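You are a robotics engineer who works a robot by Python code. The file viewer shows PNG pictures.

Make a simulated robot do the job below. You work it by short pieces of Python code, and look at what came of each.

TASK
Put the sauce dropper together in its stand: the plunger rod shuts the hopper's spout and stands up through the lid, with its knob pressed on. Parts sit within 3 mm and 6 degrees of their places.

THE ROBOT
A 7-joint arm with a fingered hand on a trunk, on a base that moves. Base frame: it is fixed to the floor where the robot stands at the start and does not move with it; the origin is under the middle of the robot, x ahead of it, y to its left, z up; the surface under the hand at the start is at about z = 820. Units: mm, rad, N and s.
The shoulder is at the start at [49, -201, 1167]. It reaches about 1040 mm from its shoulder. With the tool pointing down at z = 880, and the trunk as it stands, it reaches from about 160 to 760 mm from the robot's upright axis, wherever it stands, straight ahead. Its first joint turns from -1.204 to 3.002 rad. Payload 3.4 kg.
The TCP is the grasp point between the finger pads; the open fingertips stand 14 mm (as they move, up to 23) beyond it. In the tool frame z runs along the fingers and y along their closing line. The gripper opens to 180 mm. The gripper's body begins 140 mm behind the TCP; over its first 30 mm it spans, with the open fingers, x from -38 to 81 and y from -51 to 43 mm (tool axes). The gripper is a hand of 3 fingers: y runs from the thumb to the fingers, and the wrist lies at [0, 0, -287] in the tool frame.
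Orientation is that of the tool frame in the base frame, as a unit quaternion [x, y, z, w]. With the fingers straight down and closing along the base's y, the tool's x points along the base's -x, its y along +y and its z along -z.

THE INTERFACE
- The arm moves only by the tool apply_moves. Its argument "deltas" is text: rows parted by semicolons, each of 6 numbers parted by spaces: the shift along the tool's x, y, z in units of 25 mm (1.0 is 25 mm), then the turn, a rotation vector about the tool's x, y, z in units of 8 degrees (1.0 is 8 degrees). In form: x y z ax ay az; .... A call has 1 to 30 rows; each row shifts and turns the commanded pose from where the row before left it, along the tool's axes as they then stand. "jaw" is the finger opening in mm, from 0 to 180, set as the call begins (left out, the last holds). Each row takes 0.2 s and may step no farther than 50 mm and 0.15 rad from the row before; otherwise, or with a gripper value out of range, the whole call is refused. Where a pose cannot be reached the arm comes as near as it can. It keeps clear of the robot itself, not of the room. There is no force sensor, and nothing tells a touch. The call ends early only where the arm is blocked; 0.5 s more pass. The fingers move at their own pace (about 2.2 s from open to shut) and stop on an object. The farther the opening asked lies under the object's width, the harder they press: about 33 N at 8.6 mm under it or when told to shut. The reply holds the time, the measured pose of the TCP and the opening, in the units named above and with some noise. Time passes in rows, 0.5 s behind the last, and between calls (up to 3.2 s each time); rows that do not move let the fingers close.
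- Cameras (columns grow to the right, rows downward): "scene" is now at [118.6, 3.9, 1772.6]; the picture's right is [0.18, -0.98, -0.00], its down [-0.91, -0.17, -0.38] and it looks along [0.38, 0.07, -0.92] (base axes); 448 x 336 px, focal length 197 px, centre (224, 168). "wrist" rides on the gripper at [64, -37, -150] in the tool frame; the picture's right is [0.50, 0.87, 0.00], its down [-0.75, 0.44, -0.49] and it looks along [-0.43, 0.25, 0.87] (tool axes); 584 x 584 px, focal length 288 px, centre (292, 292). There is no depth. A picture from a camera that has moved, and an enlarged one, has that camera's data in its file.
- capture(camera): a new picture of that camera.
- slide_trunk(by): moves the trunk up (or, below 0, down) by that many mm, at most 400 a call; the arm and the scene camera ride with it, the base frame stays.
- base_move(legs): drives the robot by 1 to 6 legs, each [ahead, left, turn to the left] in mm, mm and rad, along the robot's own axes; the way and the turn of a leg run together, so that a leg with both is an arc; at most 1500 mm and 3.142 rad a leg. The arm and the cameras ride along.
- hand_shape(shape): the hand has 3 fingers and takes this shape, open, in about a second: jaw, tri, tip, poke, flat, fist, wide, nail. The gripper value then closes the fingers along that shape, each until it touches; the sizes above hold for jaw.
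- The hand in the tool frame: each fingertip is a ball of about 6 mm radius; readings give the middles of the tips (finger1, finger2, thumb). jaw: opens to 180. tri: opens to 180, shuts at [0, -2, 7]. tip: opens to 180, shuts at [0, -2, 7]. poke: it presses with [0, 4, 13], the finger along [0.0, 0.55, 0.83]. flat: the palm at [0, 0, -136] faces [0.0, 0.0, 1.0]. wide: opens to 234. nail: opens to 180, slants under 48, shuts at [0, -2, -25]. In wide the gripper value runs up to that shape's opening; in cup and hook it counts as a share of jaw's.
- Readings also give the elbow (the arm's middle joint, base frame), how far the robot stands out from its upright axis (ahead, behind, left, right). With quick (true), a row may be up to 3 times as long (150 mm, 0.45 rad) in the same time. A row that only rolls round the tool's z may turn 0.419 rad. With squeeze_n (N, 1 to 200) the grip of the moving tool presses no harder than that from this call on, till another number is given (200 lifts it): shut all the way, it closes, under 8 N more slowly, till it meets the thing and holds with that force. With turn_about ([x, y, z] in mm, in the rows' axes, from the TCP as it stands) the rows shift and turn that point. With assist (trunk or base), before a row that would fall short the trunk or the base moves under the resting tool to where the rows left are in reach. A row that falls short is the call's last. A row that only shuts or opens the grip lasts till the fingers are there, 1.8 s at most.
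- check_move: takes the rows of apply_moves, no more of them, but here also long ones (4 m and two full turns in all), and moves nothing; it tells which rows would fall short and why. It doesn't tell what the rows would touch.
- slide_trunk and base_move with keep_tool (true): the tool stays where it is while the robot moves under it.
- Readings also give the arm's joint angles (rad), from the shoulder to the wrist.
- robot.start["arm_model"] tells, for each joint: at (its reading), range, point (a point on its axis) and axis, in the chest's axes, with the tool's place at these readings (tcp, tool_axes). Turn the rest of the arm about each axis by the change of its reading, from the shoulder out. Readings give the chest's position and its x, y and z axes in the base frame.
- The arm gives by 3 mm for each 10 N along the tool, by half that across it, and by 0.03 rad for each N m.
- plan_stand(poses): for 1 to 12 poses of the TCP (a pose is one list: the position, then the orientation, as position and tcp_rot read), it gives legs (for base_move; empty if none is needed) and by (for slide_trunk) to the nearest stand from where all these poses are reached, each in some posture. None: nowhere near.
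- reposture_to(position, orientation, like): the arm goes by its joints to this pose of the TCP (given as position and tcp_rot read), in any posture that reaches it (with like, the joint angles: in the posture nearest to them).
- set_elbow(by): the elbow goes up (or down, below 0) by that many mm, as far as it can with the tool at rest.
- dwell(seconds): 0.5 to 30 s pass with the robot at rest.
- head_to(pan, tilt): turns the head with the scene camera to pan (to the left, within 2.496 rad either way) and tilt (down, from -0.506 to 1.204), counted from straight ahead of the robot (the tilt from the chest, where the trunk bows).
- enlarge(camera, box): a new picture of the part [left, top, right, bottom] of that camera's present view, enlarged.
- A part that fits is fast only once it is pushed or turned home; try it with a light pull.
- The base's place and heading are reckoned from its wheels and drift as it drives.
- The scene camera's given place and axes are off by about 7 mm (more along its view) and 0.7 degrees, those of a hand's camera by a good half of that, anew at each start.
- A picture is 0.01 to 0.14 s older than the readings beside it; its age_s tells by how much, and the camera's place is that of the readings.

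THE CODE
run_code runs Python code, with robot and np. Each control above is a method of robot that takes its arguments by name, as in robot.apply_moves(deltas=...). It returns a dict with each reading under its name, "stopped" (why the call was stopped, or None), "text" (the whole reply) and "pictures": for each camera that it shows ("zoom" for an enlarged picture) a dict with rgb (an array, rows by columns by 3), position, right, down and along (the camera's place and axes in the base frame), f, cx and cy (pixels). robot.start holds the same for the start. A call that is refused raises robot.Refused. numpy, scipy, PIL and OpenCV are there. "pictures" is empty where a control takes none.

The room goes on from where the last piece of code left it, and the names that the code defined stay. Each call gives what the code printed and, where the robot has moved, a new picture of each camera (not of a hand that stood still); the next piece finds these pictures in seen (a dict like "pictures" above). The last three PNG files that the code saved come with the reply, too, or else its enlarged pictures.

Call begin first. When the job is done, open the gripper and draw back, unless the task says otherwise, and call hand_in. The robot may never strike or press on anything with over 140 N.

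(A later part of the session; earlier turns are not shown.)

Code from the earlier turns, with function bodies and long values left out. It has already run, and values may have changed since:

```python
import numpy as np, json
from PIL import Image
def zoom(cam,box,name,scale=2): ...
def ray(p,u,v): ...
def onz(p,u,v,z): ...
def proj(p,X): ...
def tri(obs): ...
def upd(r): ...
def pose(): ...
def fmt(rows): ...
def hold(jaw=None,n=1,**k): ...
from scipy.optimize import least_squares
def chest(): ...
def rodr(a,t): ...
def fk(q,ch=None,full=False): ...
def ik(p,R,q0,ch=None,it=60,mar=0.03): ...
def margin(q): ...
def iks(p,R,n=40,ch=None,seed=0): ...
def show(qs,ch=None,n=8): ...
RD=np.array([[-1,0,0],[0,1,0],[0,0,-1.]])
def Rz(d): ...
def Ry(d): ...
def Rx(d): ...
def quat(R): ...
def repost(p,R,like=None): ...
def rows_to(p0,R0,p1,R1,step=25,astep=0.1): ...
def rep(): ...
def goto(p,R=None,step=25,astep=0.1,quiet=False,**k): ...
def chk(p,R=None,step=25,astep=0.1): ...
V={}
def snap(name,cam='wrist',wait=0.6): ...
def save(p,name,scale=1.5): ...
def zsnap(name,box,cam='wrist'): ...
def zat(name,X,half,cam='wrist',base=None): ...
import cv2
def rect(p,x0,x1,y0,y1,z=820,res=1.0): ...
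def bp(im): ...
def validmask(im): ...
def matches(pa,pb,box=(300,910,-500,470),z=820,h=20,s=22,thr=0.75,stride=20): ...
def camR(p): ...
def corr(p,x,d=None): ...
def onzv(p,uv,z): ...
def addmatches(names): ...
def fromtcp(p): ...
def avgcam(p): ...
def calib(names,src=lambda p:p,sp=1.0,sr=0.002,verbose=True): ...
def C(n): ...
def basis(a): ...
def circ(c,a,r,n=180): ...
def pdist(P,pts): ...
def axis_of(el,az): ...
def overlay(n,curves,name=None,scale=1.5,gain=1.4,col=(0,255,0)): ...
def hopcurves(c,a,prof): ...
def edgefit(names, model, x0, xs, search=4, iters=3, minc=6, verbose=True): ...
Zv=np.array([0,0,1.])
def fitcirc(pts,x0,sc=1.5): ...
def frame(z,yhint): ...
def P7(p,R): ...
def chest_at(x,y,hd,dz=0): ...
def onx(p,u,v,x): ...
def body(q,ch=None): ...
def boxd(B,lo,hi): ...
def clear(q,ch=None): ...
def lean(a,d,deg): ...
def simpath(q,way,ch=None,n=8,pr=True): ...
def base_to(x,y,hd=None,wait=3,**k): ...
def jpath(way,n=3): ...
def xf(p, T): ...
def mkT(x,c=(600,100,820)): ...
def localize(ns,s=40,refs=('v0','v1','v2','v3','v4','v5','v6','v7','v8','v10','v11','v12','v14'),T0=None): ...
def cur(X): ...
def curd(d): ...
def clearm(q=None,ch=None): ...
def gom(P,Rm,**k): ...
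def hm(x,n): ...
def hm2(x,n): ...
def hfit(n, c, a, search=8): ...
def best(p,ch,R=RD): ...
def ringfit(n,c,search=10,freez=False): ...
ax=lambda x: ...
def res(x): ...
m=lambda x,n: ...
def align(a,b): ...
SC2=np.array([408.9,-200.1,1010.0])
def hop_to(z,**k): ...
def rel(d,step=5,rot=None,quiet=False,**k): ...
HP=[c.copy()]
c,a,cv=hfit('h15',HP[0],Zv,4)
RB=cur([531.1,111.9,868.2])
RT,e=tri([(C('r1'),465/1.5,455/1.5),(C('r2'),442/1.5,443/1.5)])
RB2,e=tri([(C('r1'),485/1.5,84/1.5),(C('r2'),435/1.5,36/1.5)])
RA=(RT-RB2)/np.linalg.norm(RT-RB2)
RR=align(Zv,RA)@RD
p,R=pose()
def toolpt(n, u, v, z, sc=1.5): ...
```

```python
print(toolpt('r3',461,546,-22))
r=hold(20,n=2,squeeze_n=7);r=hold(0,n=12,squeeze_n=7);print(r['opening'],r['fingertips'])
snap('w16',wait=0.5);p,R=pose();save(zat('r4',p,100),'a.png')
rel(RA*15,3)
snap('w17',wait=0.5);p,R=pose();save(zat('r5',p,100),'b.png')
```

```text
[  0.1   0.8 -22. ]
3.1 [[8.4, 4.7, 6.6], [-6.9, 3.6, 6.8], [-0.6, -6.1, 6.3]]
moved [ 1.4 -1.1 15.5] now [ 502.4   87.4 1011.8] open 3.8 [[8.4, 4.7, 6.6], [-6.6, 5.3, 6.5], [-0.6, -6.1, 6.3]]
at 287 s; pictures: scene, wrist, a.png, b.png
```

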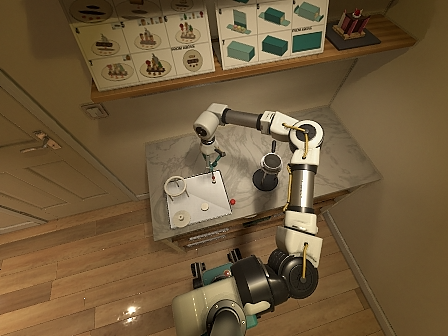

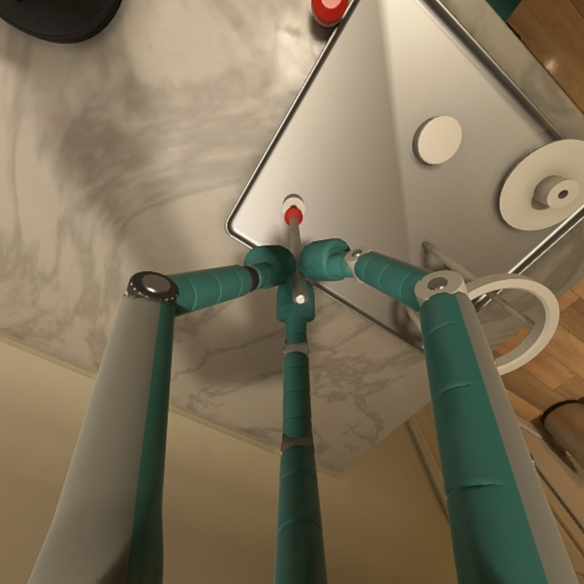

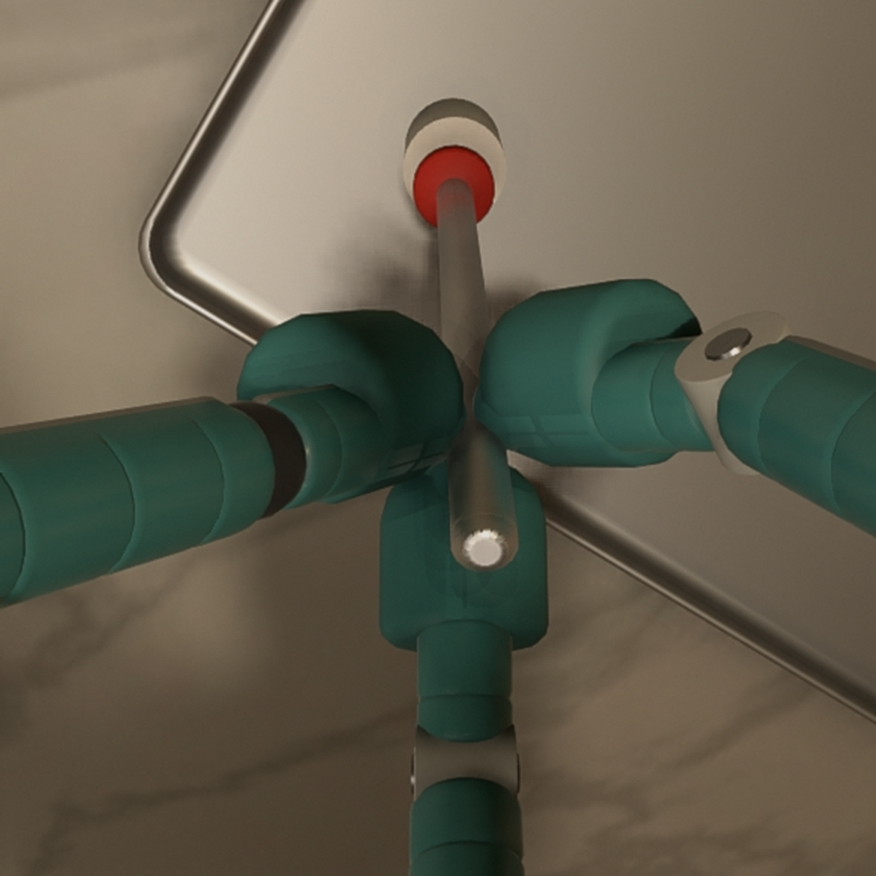

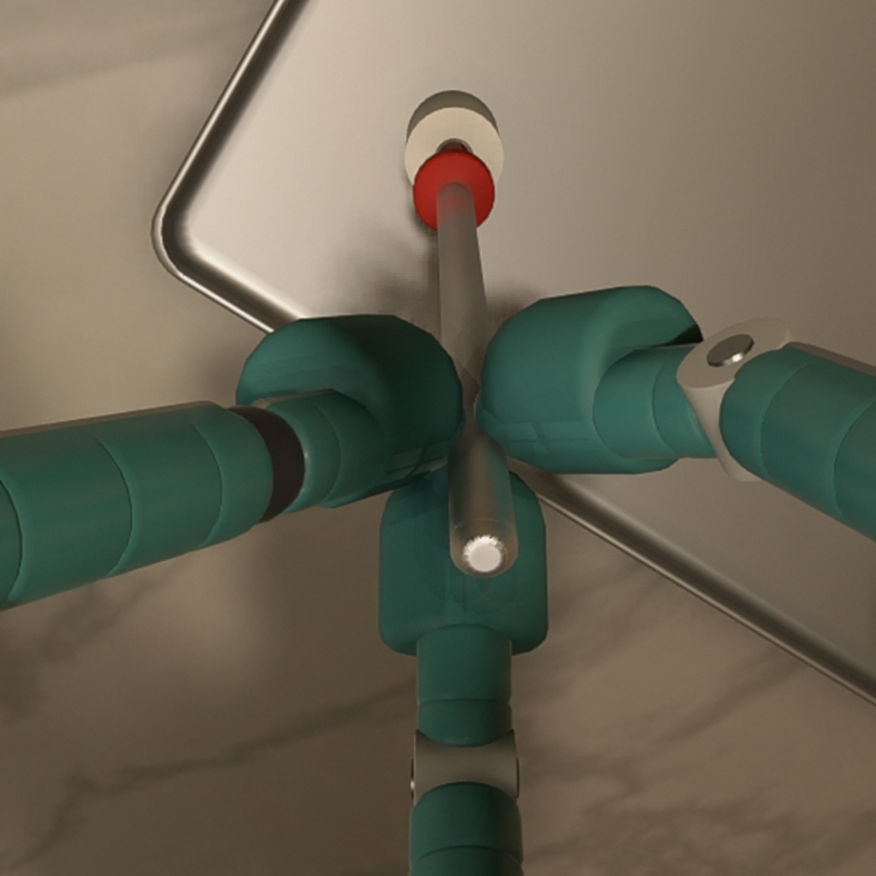

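```python
rel(RA*45,6)
goto((440,60,1130),RD,step=15,astep=0.02);print(clearm())
goto((410,-60,1235),RD,step=15);print(clearm())
snap('w18',wait=1);p,R=pose();save(zat('r6',p+[0,0,-60],100),'a.png')
save(zat('sc7',p+[0,0,-90],38,'scene'),'b.png',2)
```

```text
moved [ 1.8  1.7 44.6] now [ 504.2   89.2 1056.4] open 2.5 [[8.4, 4.7, 6.6], [-6.6, 5.3, 6.5], [-0.6, -6.1, 6.3]]
err [-0.9 -0.5  1.2] [ 0.1  0.1 -0.1]
pos [439.1, 59.5, 1131.2] rot [0.001, 1.0, 0.001, -0.001] open 2.5 q [2.166, 0.723, -1.988, 1.674, -1.157, 1.517, 2.386] elbow [218.5, -219.9, 1426.7] t 290.7
{'wall': 341, 'shelf': 101, 'brk': 442, 'sw': 596, 'rod': 227, 'rack': 315, 'stand': 224}
err [-0.4  0.5  1. ] [-0.2  0.3  0.6]
pos [409.6, -59.5, 1236.0] rot [-0.005, 1.0, -0.002, -0.003] open 2.5 q [2.347, 0.93, -1.965, 1.6, -1.134, 1.794, 2.155] elbow [144.8, -274.0, 1435.1] t 293.5
{'wall': 375, 'shelf': 135, 'brk': 550, 'sw': 718, 'rod': 357, 'rack': 468, 'stand': 261}
at 294 s; pictures: scene, wrist, a.png, b.png
```

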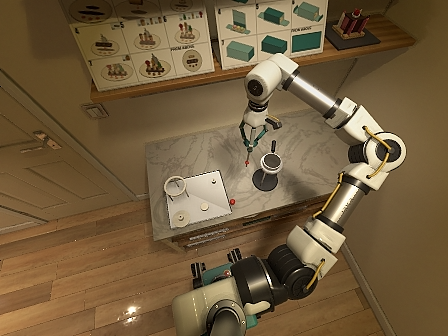

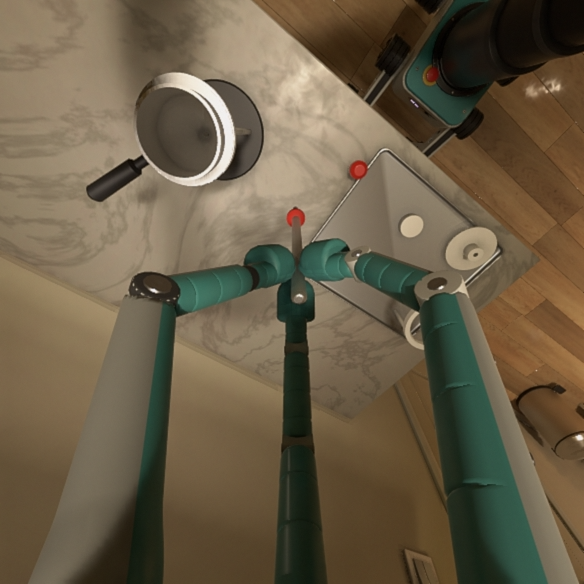

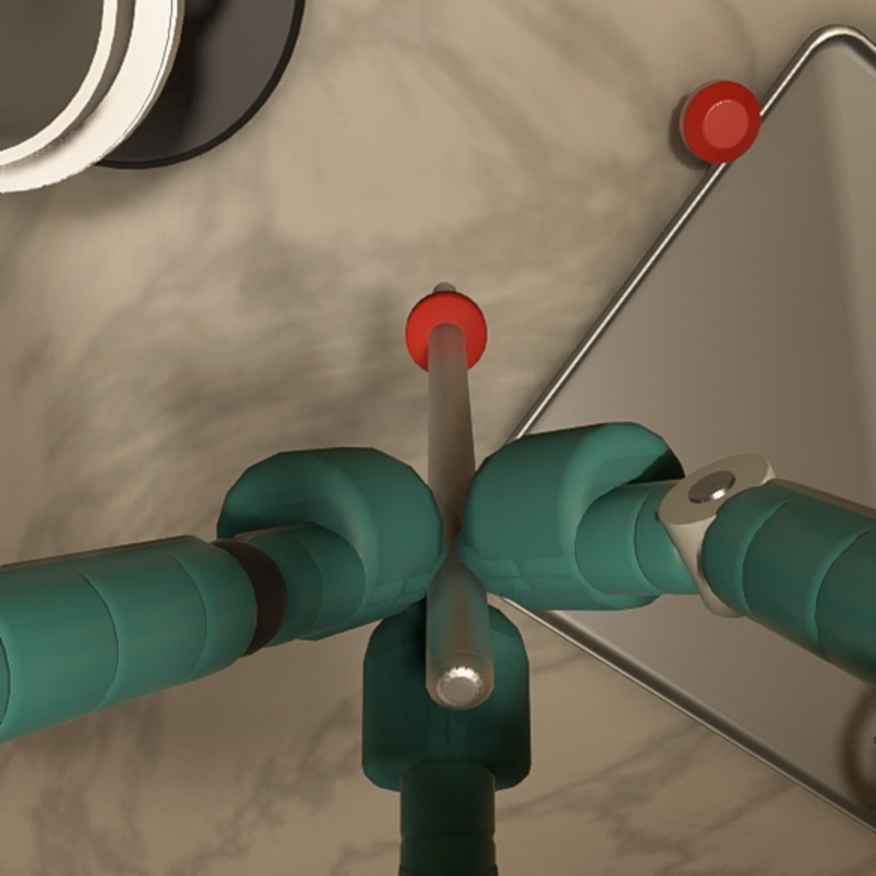

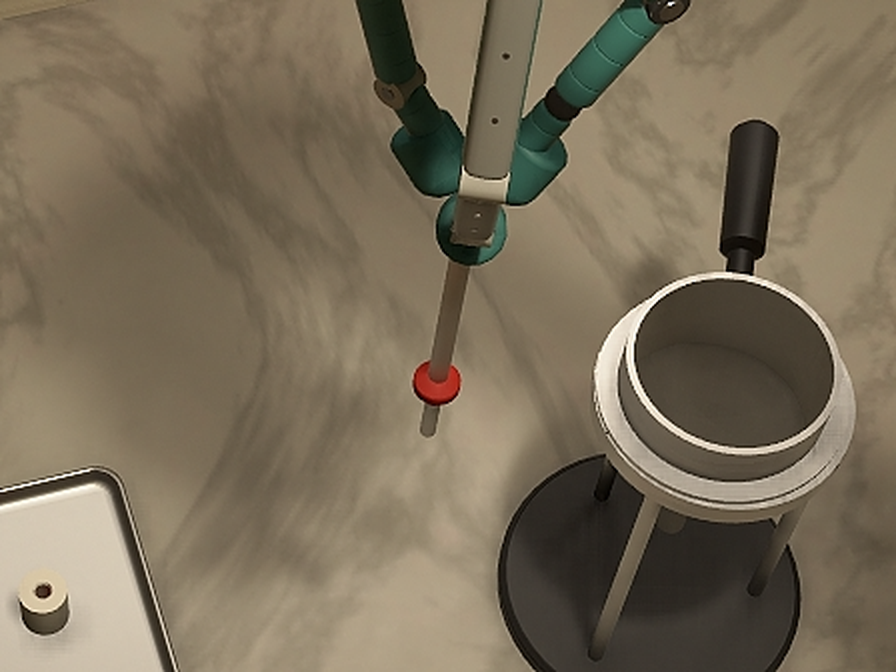

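```python
def toolray(n,u,v,sc=1.5):
    p=V[n];o,d=ray(C(n),u/sc,v/sc);return p['tR'].T@(o-p['tp']),p['tR'].T@d
def onaxis(n,u,v,xy=(0,0),sc=1.5):
    o,d=toolray(n,u,v,sc);t=((np.array(xy)-o[:2])@d[:2])/(d[:2]@d[:2]);return o+d*t
for n,uv in [('r3',(461,546)),('r4',(484,548)),('r5',(484,553)),('r6',(460,688))]: print(n,onaxis(n,*uv,xy=(1,1.5)))
for n,uv in [('r3',(454,187)),('r4',(454,187)),('r5',(454,192)),('r6',(446,333))]: print(n,onaxis(n,*uv,xy=(0,0)),toolpt(n,*uv,132),toolpt(n,*uv,135))
print('pin',tri([(C('r6'),444/1.5,293/1.5),(C('sc7'),428/2,430/2)]),'valve',tri([(C('r6'),446/1.5,333/1.5),(C('sc7'),437/2,382/2)]),pose()[0])
```

```text
r3 [  0.4   0.6 -22.7]
r4 [  1.9   2.8 -23.4]
r5 [  1.8   2.8 -23.7]
r6 [  0.7   1.  -21.2]
r3 [  0.9   1.5 135.1] [  1.6   1.  132. ] [  0.9   1.5 135. ]
r4 [  0.9   1.5 134.9] [  1.6   1.  132. ] [  0.9   1.5 135. ]
r5 [  0.9   1.4 133.8] [  1.3   1.2 132. ] [  0.6   1.6 135. ]
r6 [  1.3   2.  132.4] [  1.4   1.9 132. ] [  0.8   2.4 135. ]
pin (array([ 406.7,  -58.3, 1078.3]), [array([0.6, 6.4]), array([2.3, 1.7])]) valve (array([ 406.9,  -58.4, 1114.7]), [array([0.4, 7.3]), array([2.3, 1.9])]) [ 409.5  -59.5 1236. ]
at 294 s; pictures: none, as the robot has not moved
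```

```python
HC2=np.array([409.8,-200.6,1038.2])
off=np.array([1.3,-2.0,0])
goto(np.r_[HC2[:2],1238]+off,RD,step=20,quiet=True)
goto(np.r_[HC2[:2],1150]+off,RD,step=15,quiet=True)
goto(np.r_[HC2[:2],1116]+off,RD,step=10)
snap('w19',wait=0.6);zat('r7',HC2+[0,0,-90],60);zat('r7b',HC2,130)
c,a,cv=hfit('r7b',HC2,Zv,4);print(c)
overlay('r7',[circ(c-[0,0,114],Zv,3,24)],'a.png',gain=2)
overlay('r7b',cv,'b.png',gain=1)
```

```text
err [-0.7 -0.8  0.1] [ 0.  -0.2 -0.1]
pos [410.4, -203.4, 1116.1] rot [0.001, 1.0, 0.0, 0.002] open 5.2 q [2.25, 1.225, -2.058, 1.609, -1.361, 1.695, 1.881] elbow [82.2, -333.4, 1355.8] t 300.4
in tool: rim [ 1.5  2.2 77.8] tilt deg [ 0.5 -0.1]
[ 409.1 -201.2 1038.5]
at 301 s; pictures: scene, wrist, a.png, b.png
```

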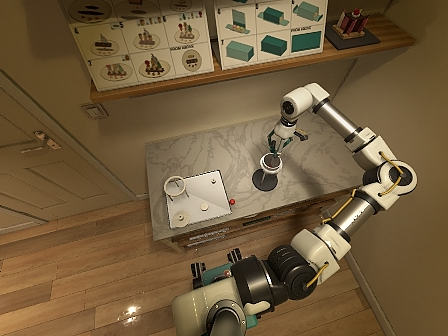

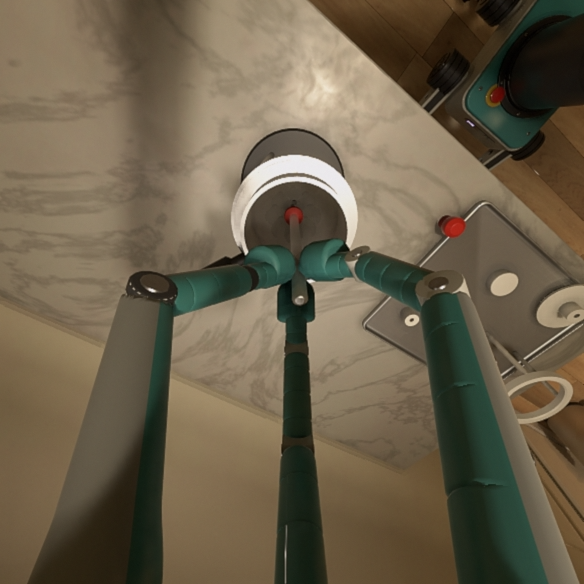

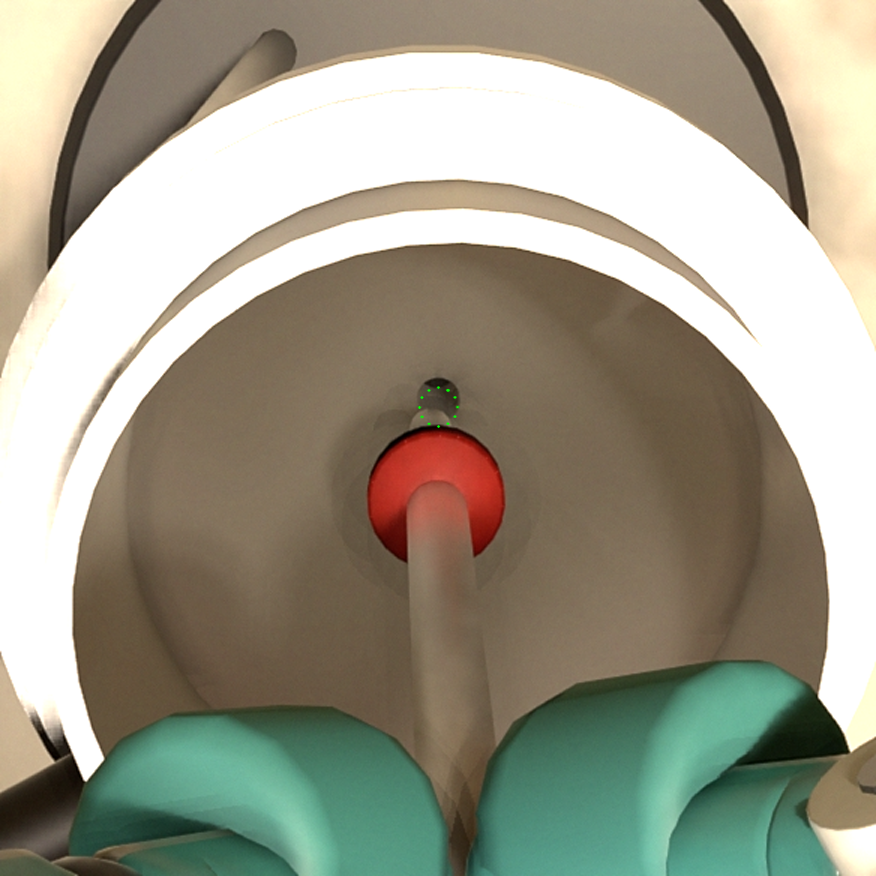

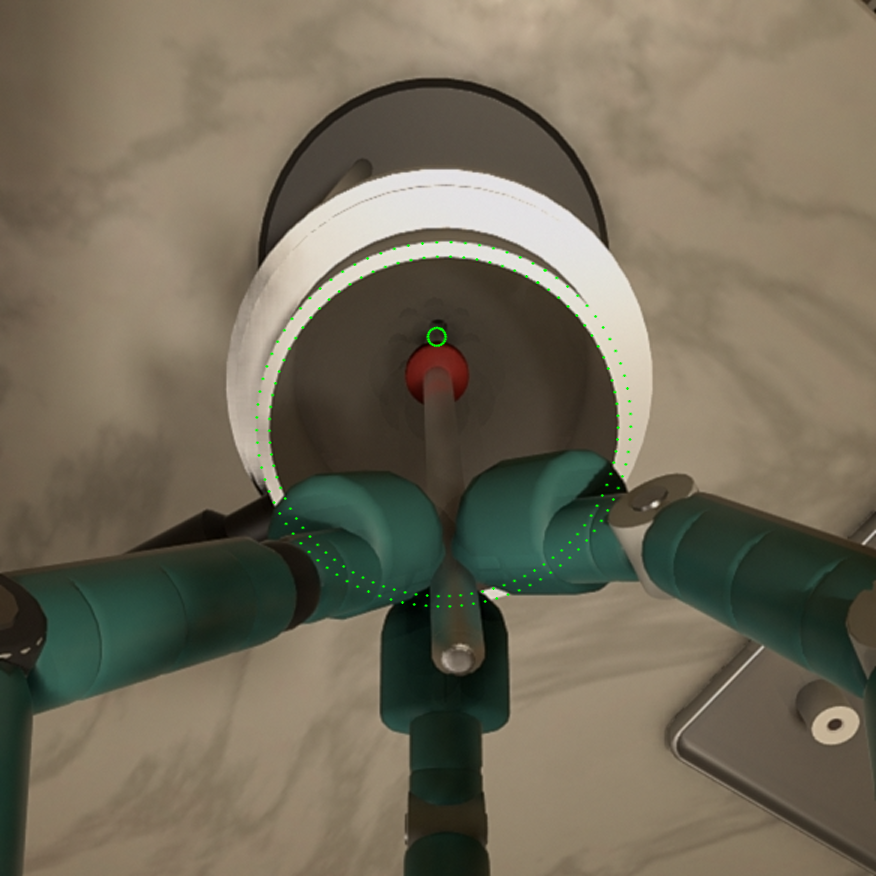

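```python
def rodtop(n,guess_z=-21):
    # bright flat of the rod's top near the tool axis
    p,R=pose();q=zat(n,p+R@[1,1.5,guess_z],49);return q
def strip(ns,name,gain=1.5,s=0.85):
    Image.fromarray(np.hstack([cv2.resize(np.clip(V[n]['rgb']*float(gain),0,255).astype(np.uint8),None,fx=s,fy=s) for n in ns])).save(name)
rel([-0.5,0.9,-15],4);zsnap('i1',[232,192,362,322])
rel([0,0,-14],2);zsnap('i2',[232,192,362,322])
rel([0,0,-12],2);zsnap('i3',[232,192,362,322])
strip(['i1','i2','i3'],'a.png')
```

```text
moved [ -1.4   1.6 -16.5] now [ 408.9 -201.8 1099.8] open 5.2 [[8.4, 4.7, 6.6], [-5.8, 4.7, 6.9], [-0.6, -6.1, 6.3]]
moved [  0.9  -1.6 -12.8] now [ 409.8 -203.4 1087. ] open 5.0 [[8.4, 4.7, 6.6], [-5.8, 4.7, 6.9], [-0.6, -6.1, 6.3]]
moved [  1.1   1.8 -12.3] now [ 410.9 -201.6 1074.7] open 5.0 [[8.4, 4.7, 6.6], [-5.8, 4.7, 6.9], [-0.6, -6.1, 6.3]]
at 306 s; pictures: scene, wrist, a.png
```

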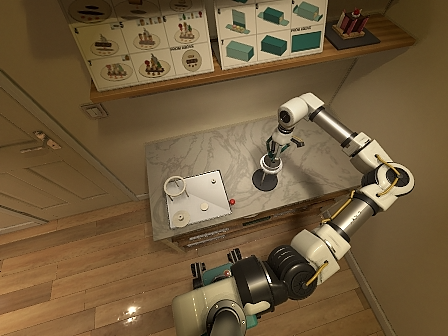

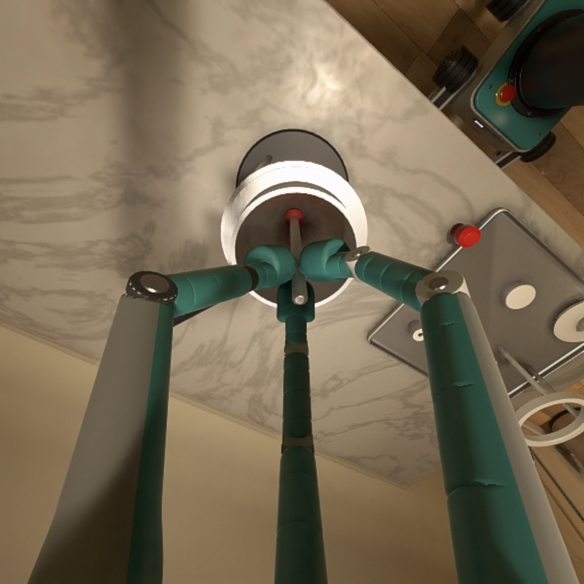

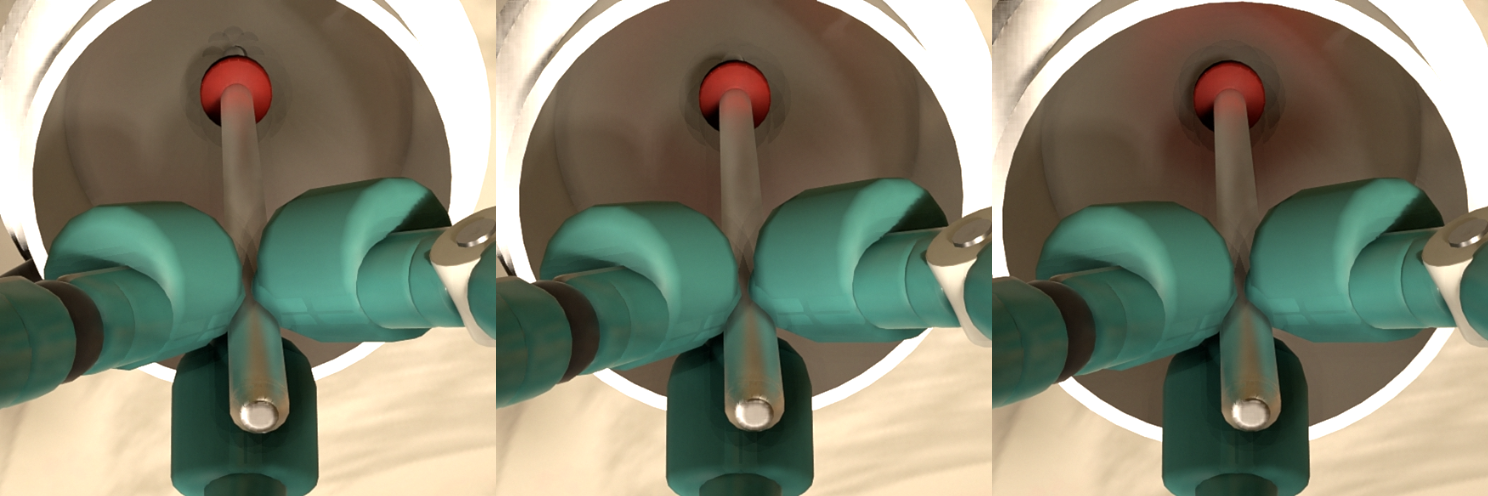

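```python
def redc(n):
    f=V[n]['rgb'].astype(float);m=(f[...,0]>2.2*f[...,1])&(f[...,0]>70);m[250:]=0;ys,xs=np.nonzero(m);return np.array([xs.mean(),ys.mean(),ys.min()])
def topc(n,ref='i3',c=(303,486),h=32):
    g=lambda k:V[k]['rgb'].astype(np.float32).mean(2)
    T=g(ref)[c[1]-h:c[1]+h,c[0]-h:c[0]+h];Cc=cv2.matchTemplate(g(n),T,cv2.TM_CCOEFF_NORMED);k=np.unravel_index(Cc.argmax(),Cc.shape);return k[1]+h-c[0],k[0]+h-c[1]
print(redc('i3'))
ns=[]
for i in range(4):
    rel([0,0,-4],2);n='j%d'%i;zsnap(n,[232,192,362,322]);ns.append(n);t=topc(n);print(redc(n),t)
    if t[1]>4:break
strip(ns[-3:],'a.png');save(zat('sc8',HC2-[0,0,60],38,'scene'),'b.png',2)
```

```text
[279.   98.2  76. ]
moved [-0.5 -0.6 -4.9] now [ 410.4 -202.2 1069.8] open 5.0 [[8.4, 4.7, 6.6], [-5.8, 4.7, 6.9], [-0.6, -6.1, 6.3]]
[277.3  98.5  16. ] (np.int64(1), np.int64(0))
moved [-0.4  0.6 -2.2] now [ 410.  -201.6 1067.6] open 5.0 [[8.4, 4.7, 6.6], [-5.8, 4.7, 6.9], [-0.6, -6.1, 6.3]]
[279.2  99.5  78. ] (np.int64(0), np.int64(-1))
moved [-0.6 -0.6 -5.1] now [ 409.4 -202.2 1062.5] open 5.0 [[8.4, 4.7, 6.6], [-5.8, 4.7, 6.9], [-0.6, -6.1, 6.3]]
[280.1  98.6  65. ] (np.int64(0), np.int64(0))
moved [0.6 0.8 0.2] now [ 410.  -201.4 1062.7] open 5.6 [[8.4, 4.7, 6.6], [-5.9, 4.6, 5.2], [0.2, -5.8, 5.8]]
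[280.   93.9  52. ] (np.int64(2), np.int64(4))
at 309 s; pictures: scene, wrist, a.png, b.png
```

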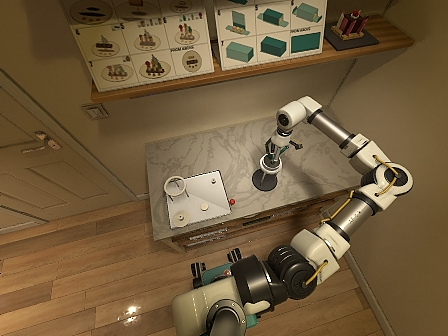

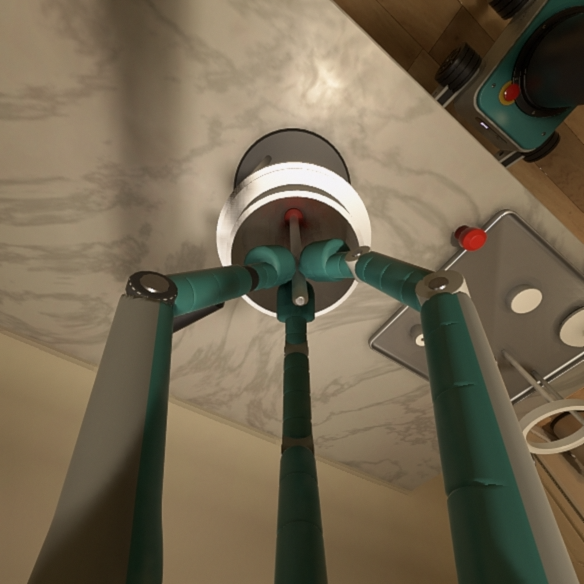

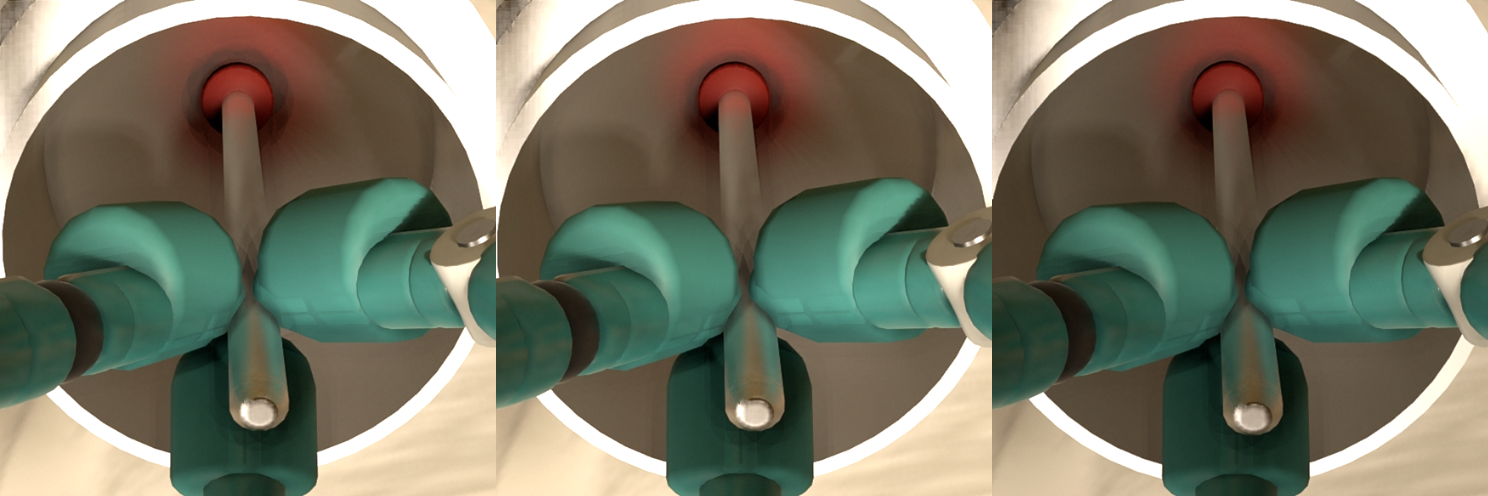

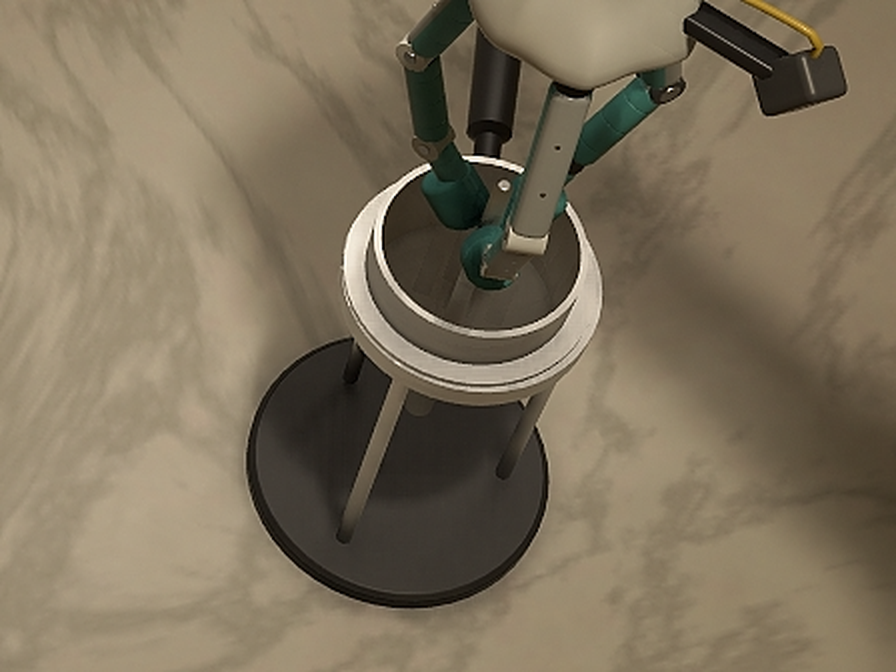

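```python
rel([0,0,2.5],2)
r=hold(14,n=3);r=hold(50,n=3);print(r['opening'])
rel([0,0,55],12)
snap('w20',wait=1);save(zat('r8',HC2+[0,0,20],110),'a.png')
goto(np.r_[HC2[:2],1120],Rz(100)@RD,quiet=True)
snap('w21',wait=1);save(zat('r9',HC2+[0,0,20],110),'b.png')
```

```text
moved [-0.2 -0.5  0. ] now [ 409.8 -201.9 1062.7] open 5.9 [[8.4, 4.7, 6.6], [-5.8, 5.1, 6.5], [0.2, -5.8, 5.8]]
50.9
moved [-0.4 -0.9 53.7] now [ 409.7 -201.9 1115.5] open 50.9 [[26.4, 16.4, 7.4], [-27.8, 14.8, 7.2], [0.0, -31.2, 7.4]]
at 320 s; pictures: scene, wrist, a.png, b.png
```

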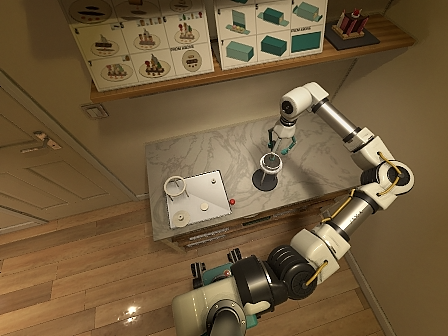

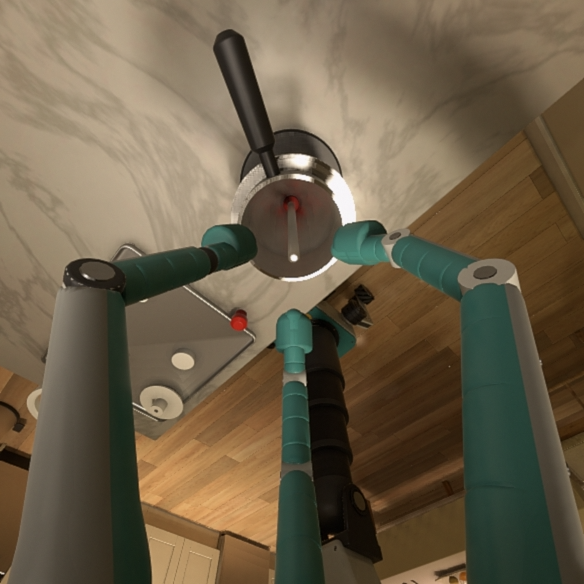

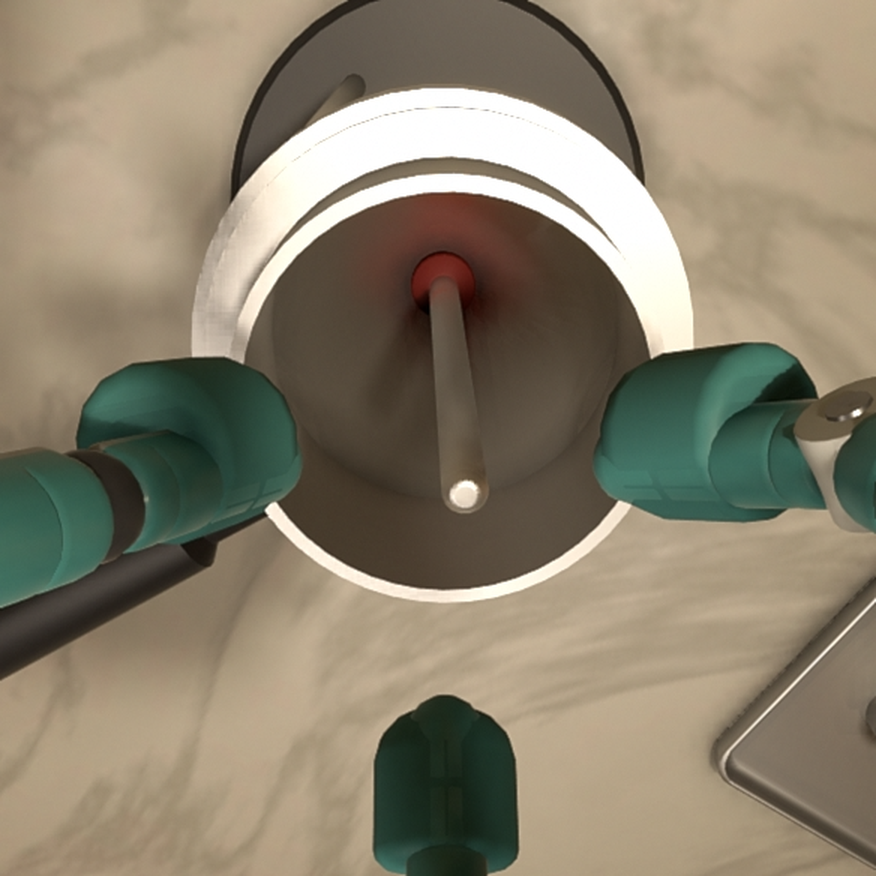

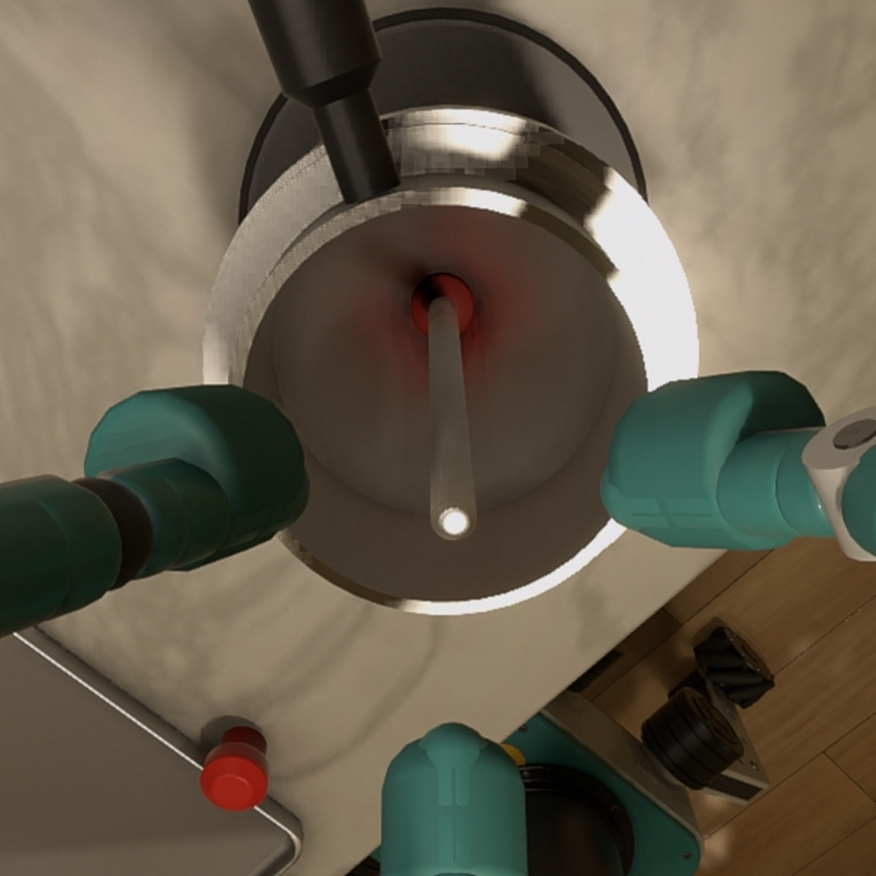

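```python
def rimfit(n,c,search=6,z=1038.3):
    return np.r_[edgefit([n],lambda x,n:[circ([x[0],x[1],z],Zv,41.6),circ([x[0],x[1],z],Zv,44.6)],c[:2],[1,1],search=search,iters=5,minc=10,verbose=False),z]
def shiftcam(p,d):
    q=dict(p);q['position']=p['position']+d;return q
c8=rimfit('r8',HC2,4);c9=rimfit('r9',HC2,4);print(c8,c9)
A=shiftcam(C('r8'),HC2-c8);B=shiftcam(C('r9'),HC2-c9)
RT2,e=tri([(A,464/1.5,494/1.5),(B,454/1.5,521/1.5)]);print(RT2,e,RT2-HC2)
print(tri([(A,443/1.5,284/1.5),(B,442/1.5,305/1.5)]))
LT=cur([369.7,332.9,859.8]);print(LT)
goto((400,-120,1130),Rz(100)@RD,quiet=True)
hold(70)
goto((LT[0],LT[1]-30,1080),Rz(100)@RD,quiet=True)
chk((LT[0],LT[1],900),Rz(100)@RD)
print(pose()[0]);rep()
```

```text
[ 409.3 -200.7 1038.3] [ 409.7 -200.9 1038.3]
[ 407.6 -199.4 1085.6] [array([0., 0.]), array([ 0., -0.])] [-2.2  1.2 47.4]
(array([ 409.7, -200.5,  930.1]), [array([0.1, 0.1]), array([ 0.1, -0.1])])
[346.7 316.1 860. ]
every row is in reach
fingertips at the last pose, as now bent (base frame): [[333.0, 276.0, 893.0], [320.0, 347.0, 893.0], [387.0, 322.0, 893.0]]
[ 347.8  287.2 1079.6]
pos [347.8, 287.2, 1079.6] rot [0.767, -0.642, 0.0, -0.001] open 69.9 q [2.072, 0.26, -1.869, 1.759, -1.143, 1.339, 1.168] elbow [301.4, -57.6, 1436.9] t 326.1
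at 326 s; pictures: scene, wrist
```

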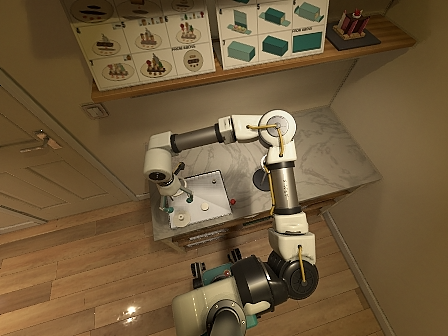

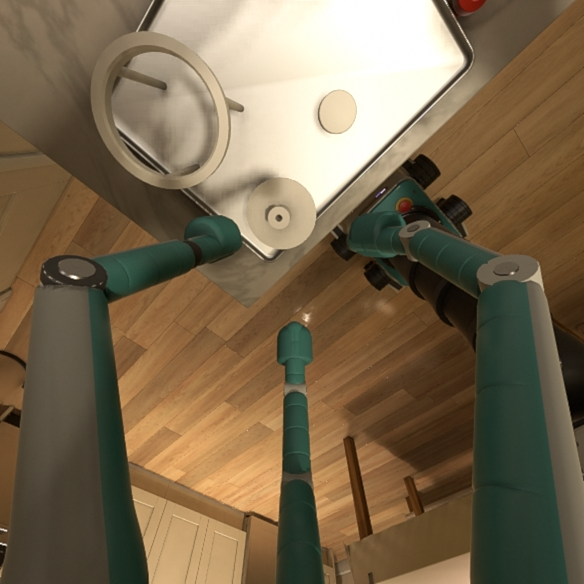

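```python
goto((LT[0],LT[1],965),Rz(140)@RD,quiet=True)
snap('w22',wait=1);save(zat('l1',LT-[0,0,15],75),'a.png')
goto((LT[0],LT[1],965),Rz(30)@RD,quiet=True)
goto((LT[0],LT[1],915),Rz(30)@RD,step=12)
snap('w23',wait=1);save(zat('l2',LT-[0,0,15],95),'b.png')
```

```text
err [-0.7 -0.5 -0.1] [-0.2 -0.2 -0.2]
pos [346.0, 315.6, 914.9] rot [-0.257, 0.966, -0.002, 0.001] open 69.9 q [1.939, 0.065, -2.142, 1.712, -1.26, 1.012, 2.473] elbow [329.5, 11.3, 1385.8] t 335.1
at 336 s; pictures: scene, wrist, a.png, b.png
```

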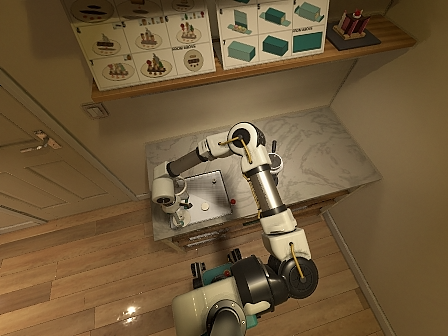

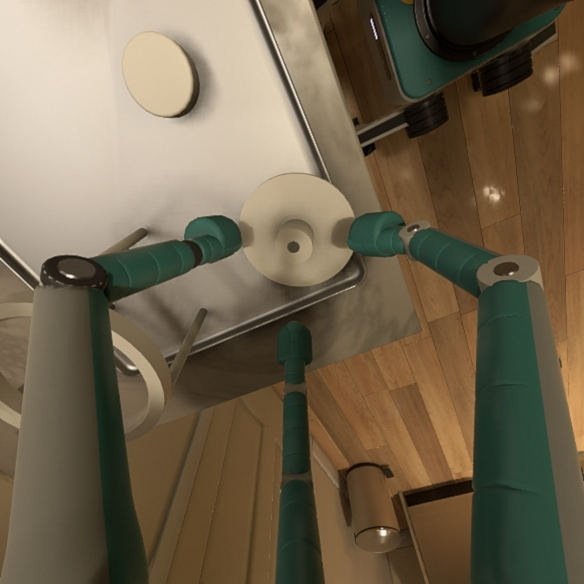

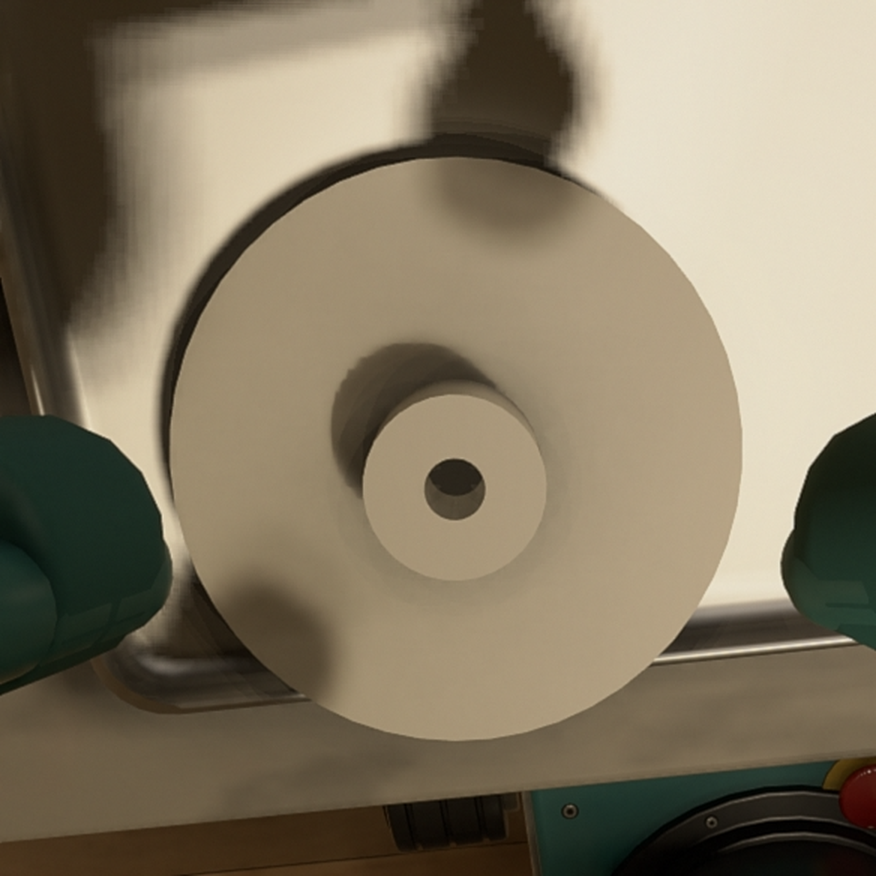

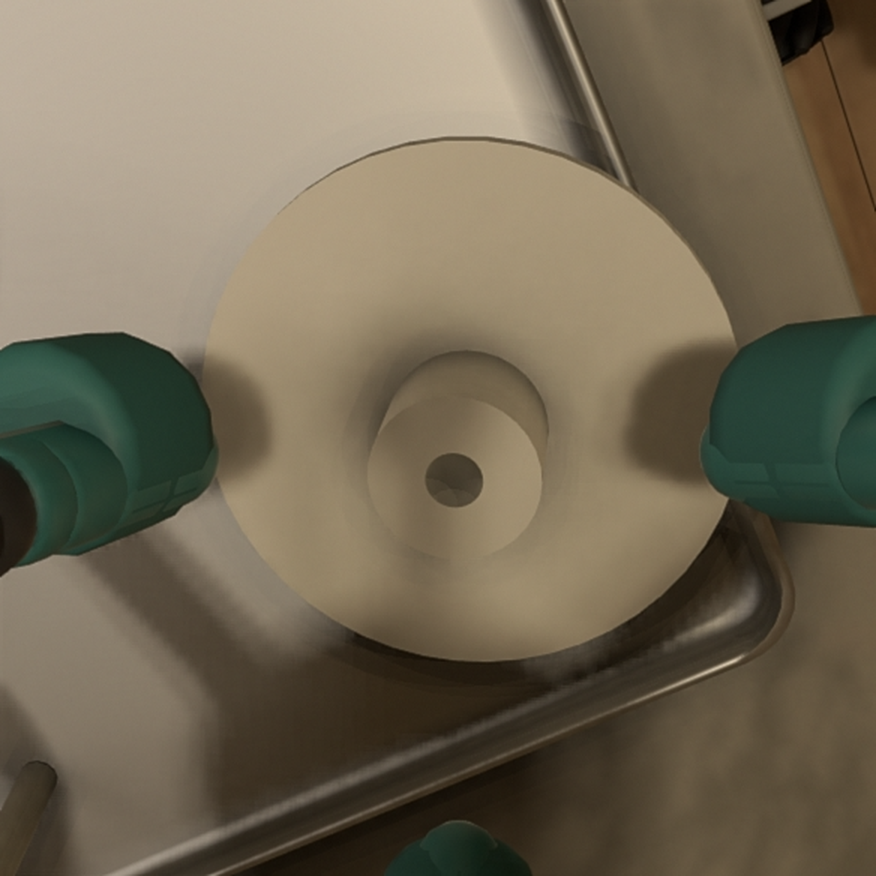

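```python
def axv(x,y): a=np.array([x,y,1.]);return a/np.linalg.norm(a)
LT2,e=tri([(C('l1'),455/1.5,489/1.5),(C('l2'),454/1.5,480/1.5)]);print(LT2,e)
disc={'l1':[(455,157),(170,450),(742,450),(455,741)],'l2':[(470,140),(204,370),(470,661),(690,236)]}
boss={'l1':[(455,394),(363,487),(546,487),(455,580)],'l2':[(368,478),(541,478),(455,396)]}
bb={'l2':[(465,350),(548,425)],'l1':[(458,381)]}
def res(x):
    a=axv(x[3],x[4]);o=[]
    for n in disc:
        o+= [pdist(proj(C(n),circ(x[:3]-a*x[5],a,x[6])),np.array(disc[n])/1.5),pdist(proj(C(n),circ(x[:3],a,x[7])),np.array(boss[n])/1.5),pdist(proj(C(n),circ(x[:3]-a*x[5],a,x[7])),np.array(bb[n])/1.5)]
    return np.concatenate(o)
s=least_squares(res,np.r_[LT2,0,0,22,47,14],x_scale=[1,1,1,.02,.02,1,1,1]);print(np.round(s.x,3).tolist(),s.fun)
lm=lambda x,n:[circ(x[:3]-axv(x[3],x[4])*x[5],axv(x[3],x[4]),x[6]),circ(x[:3],axv(x[3],x[4]),x[7]),circ(x[:3],axv(x[3],x[4]),x[8],60)]
lx=edgefit(['l1','l2'],lm,np.r_[s.x,4.6],[1,1,1,.02,.02,1,1,1,1],search=3,minc=5);print(np.degrees(lx[3:5]))
Image.fromarray(np.hstack([overlay(n,lm(lx,n),scale=1.3,gain=1) for n in ['l1','l2']])).save('a.png')
```

```text
[345.9 315.6 861.1] [array([-1.9,  1.7]), array([-2. , -1.2])]
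[345.78, 315.618, 860.384, 0.136, -0.015, 22.073, 47.265, 13.922] [ 1.5 -2.6  1.6 -1.6  1.9 -1.4  2.  -0.7  0.9 -3.  -2.1  1.5  4.7 -1.3
  1.5 -2.  -2.   0.8]
[346.12, 315.12, 861.14, 0.13, -0.01, 21.94, 47.04, 14.02, 4.62] med px 0.25 555
[ 7.4 -0.6]
at 336 s; pictures: a.png
```

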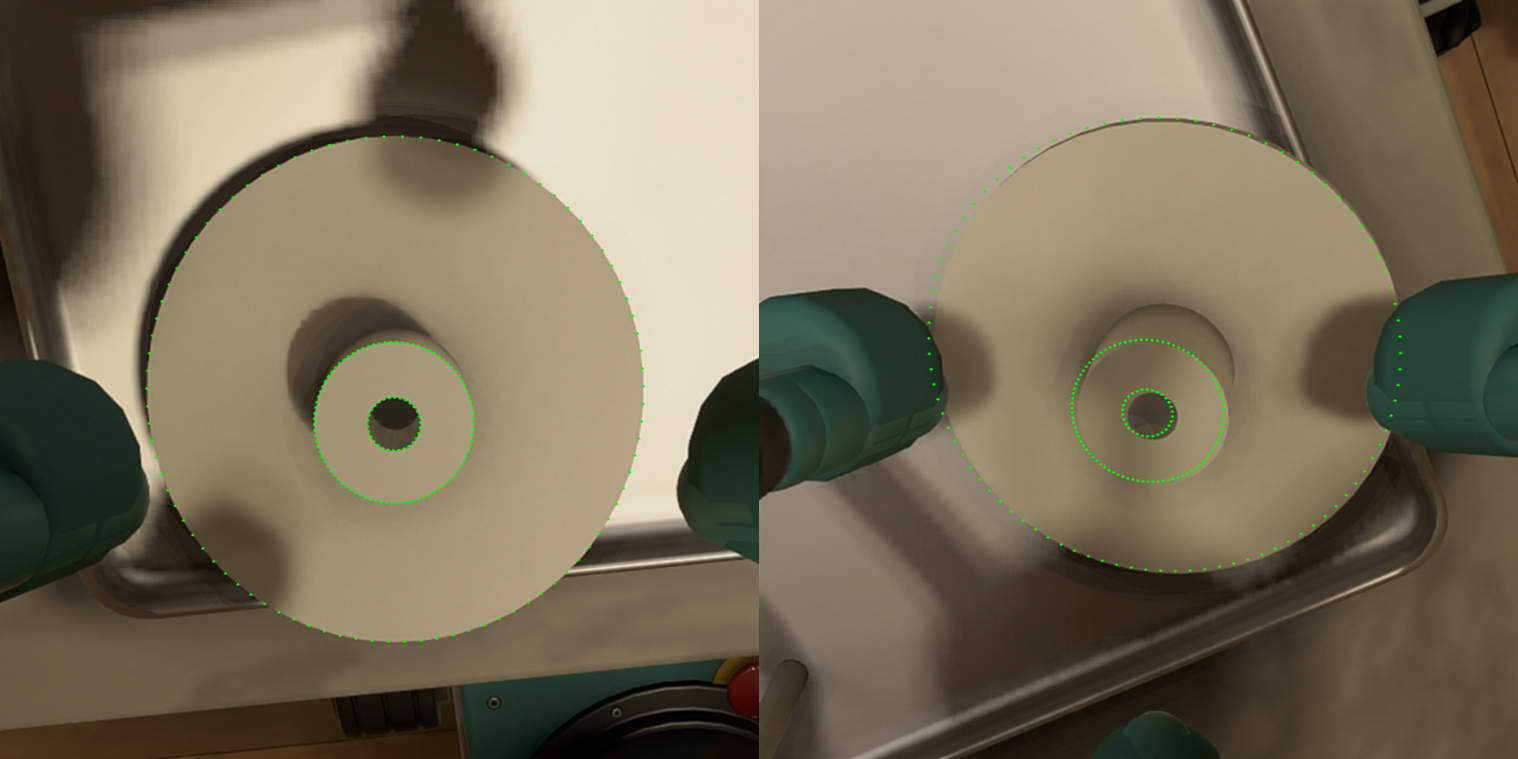

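```python
LA=axv(0.133,-0.012);LT3=np.array([345.9,315.5,860.8])
RL=align(Zv,LA)@Rz(30)@RD
hold(55)
goto(LT3+25*LA,RL,step=10,astep=0.03)
goto(LT3-4.5*LA,RL,step=6)
snap('w24',wait=0.6);p,R=pose();save(zat('l3',p,110),'a.png')
def lidfit(n,c,a,search=5,disc=True):
    e,f=basis(a);ax=lambda x:(a+e*x[3]+f*x[4])/np.linalg.norm(a+e*x[3]+f*x[4])
    m=lambda x,n:[circ(x[:3]-22*ax(x),ax(x),47.04),circ(x[:3],ax(x),14.0),circ(x[:3],ax(x),4.62,90)]
    x=edgefit([n],m,np.r_[c,0,0],[1,1,1,.02,.02],search=search,minc=4,iters=5,verbose=False)
    p=V[n];ct=p['tR'].T@(x[:3]-p['tp']);at=p['tR'].T@ax(x);print('lid in tool',ct,'tilt deg',np.degrees(at[:2]),'world',x[:3],np.degrees(ax(x)[:2]))
    return x[:3],ax(x),m(x,n),ct,at
c,a,cv,ct,at=lidfit('l3',LT3,LA,7);overlay('l3',cv,'a.png',gain=1.2)
```

```text
err [ 2.6 -0.1 -0.6] [0.1 0.1 0.2]
pos [351.8, 315.1, 885.0] rot [-0.26, 0.963, 0.024, -0.063] open 55.1 q [1.815, 0.091, -2.142, 1.585, -1.173, 1.058, 2.293] elbow [341.5, 2.9, 1336.8] t 338.8
err [-1.2  0.2  1.6] [0.1 0.1 0.2]
pos [344.1, 315.8, 857.9] rot [-0.26, 0.963, 0.024, -0.063] open 55.1 q [1.775, 0.075, -2.169, 1.578, -1.208, 1.019, 2.313] elbow [345.4, 5.5, 1324.8] t 340.2
lid in tool [-1.5 -0.1 -4.4] tilt deg [0.  0.4] world [345.8 316.3 861.8] [ 7.4 -0.5]
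at 341 s; pictures: scene, wrist, a.png
```

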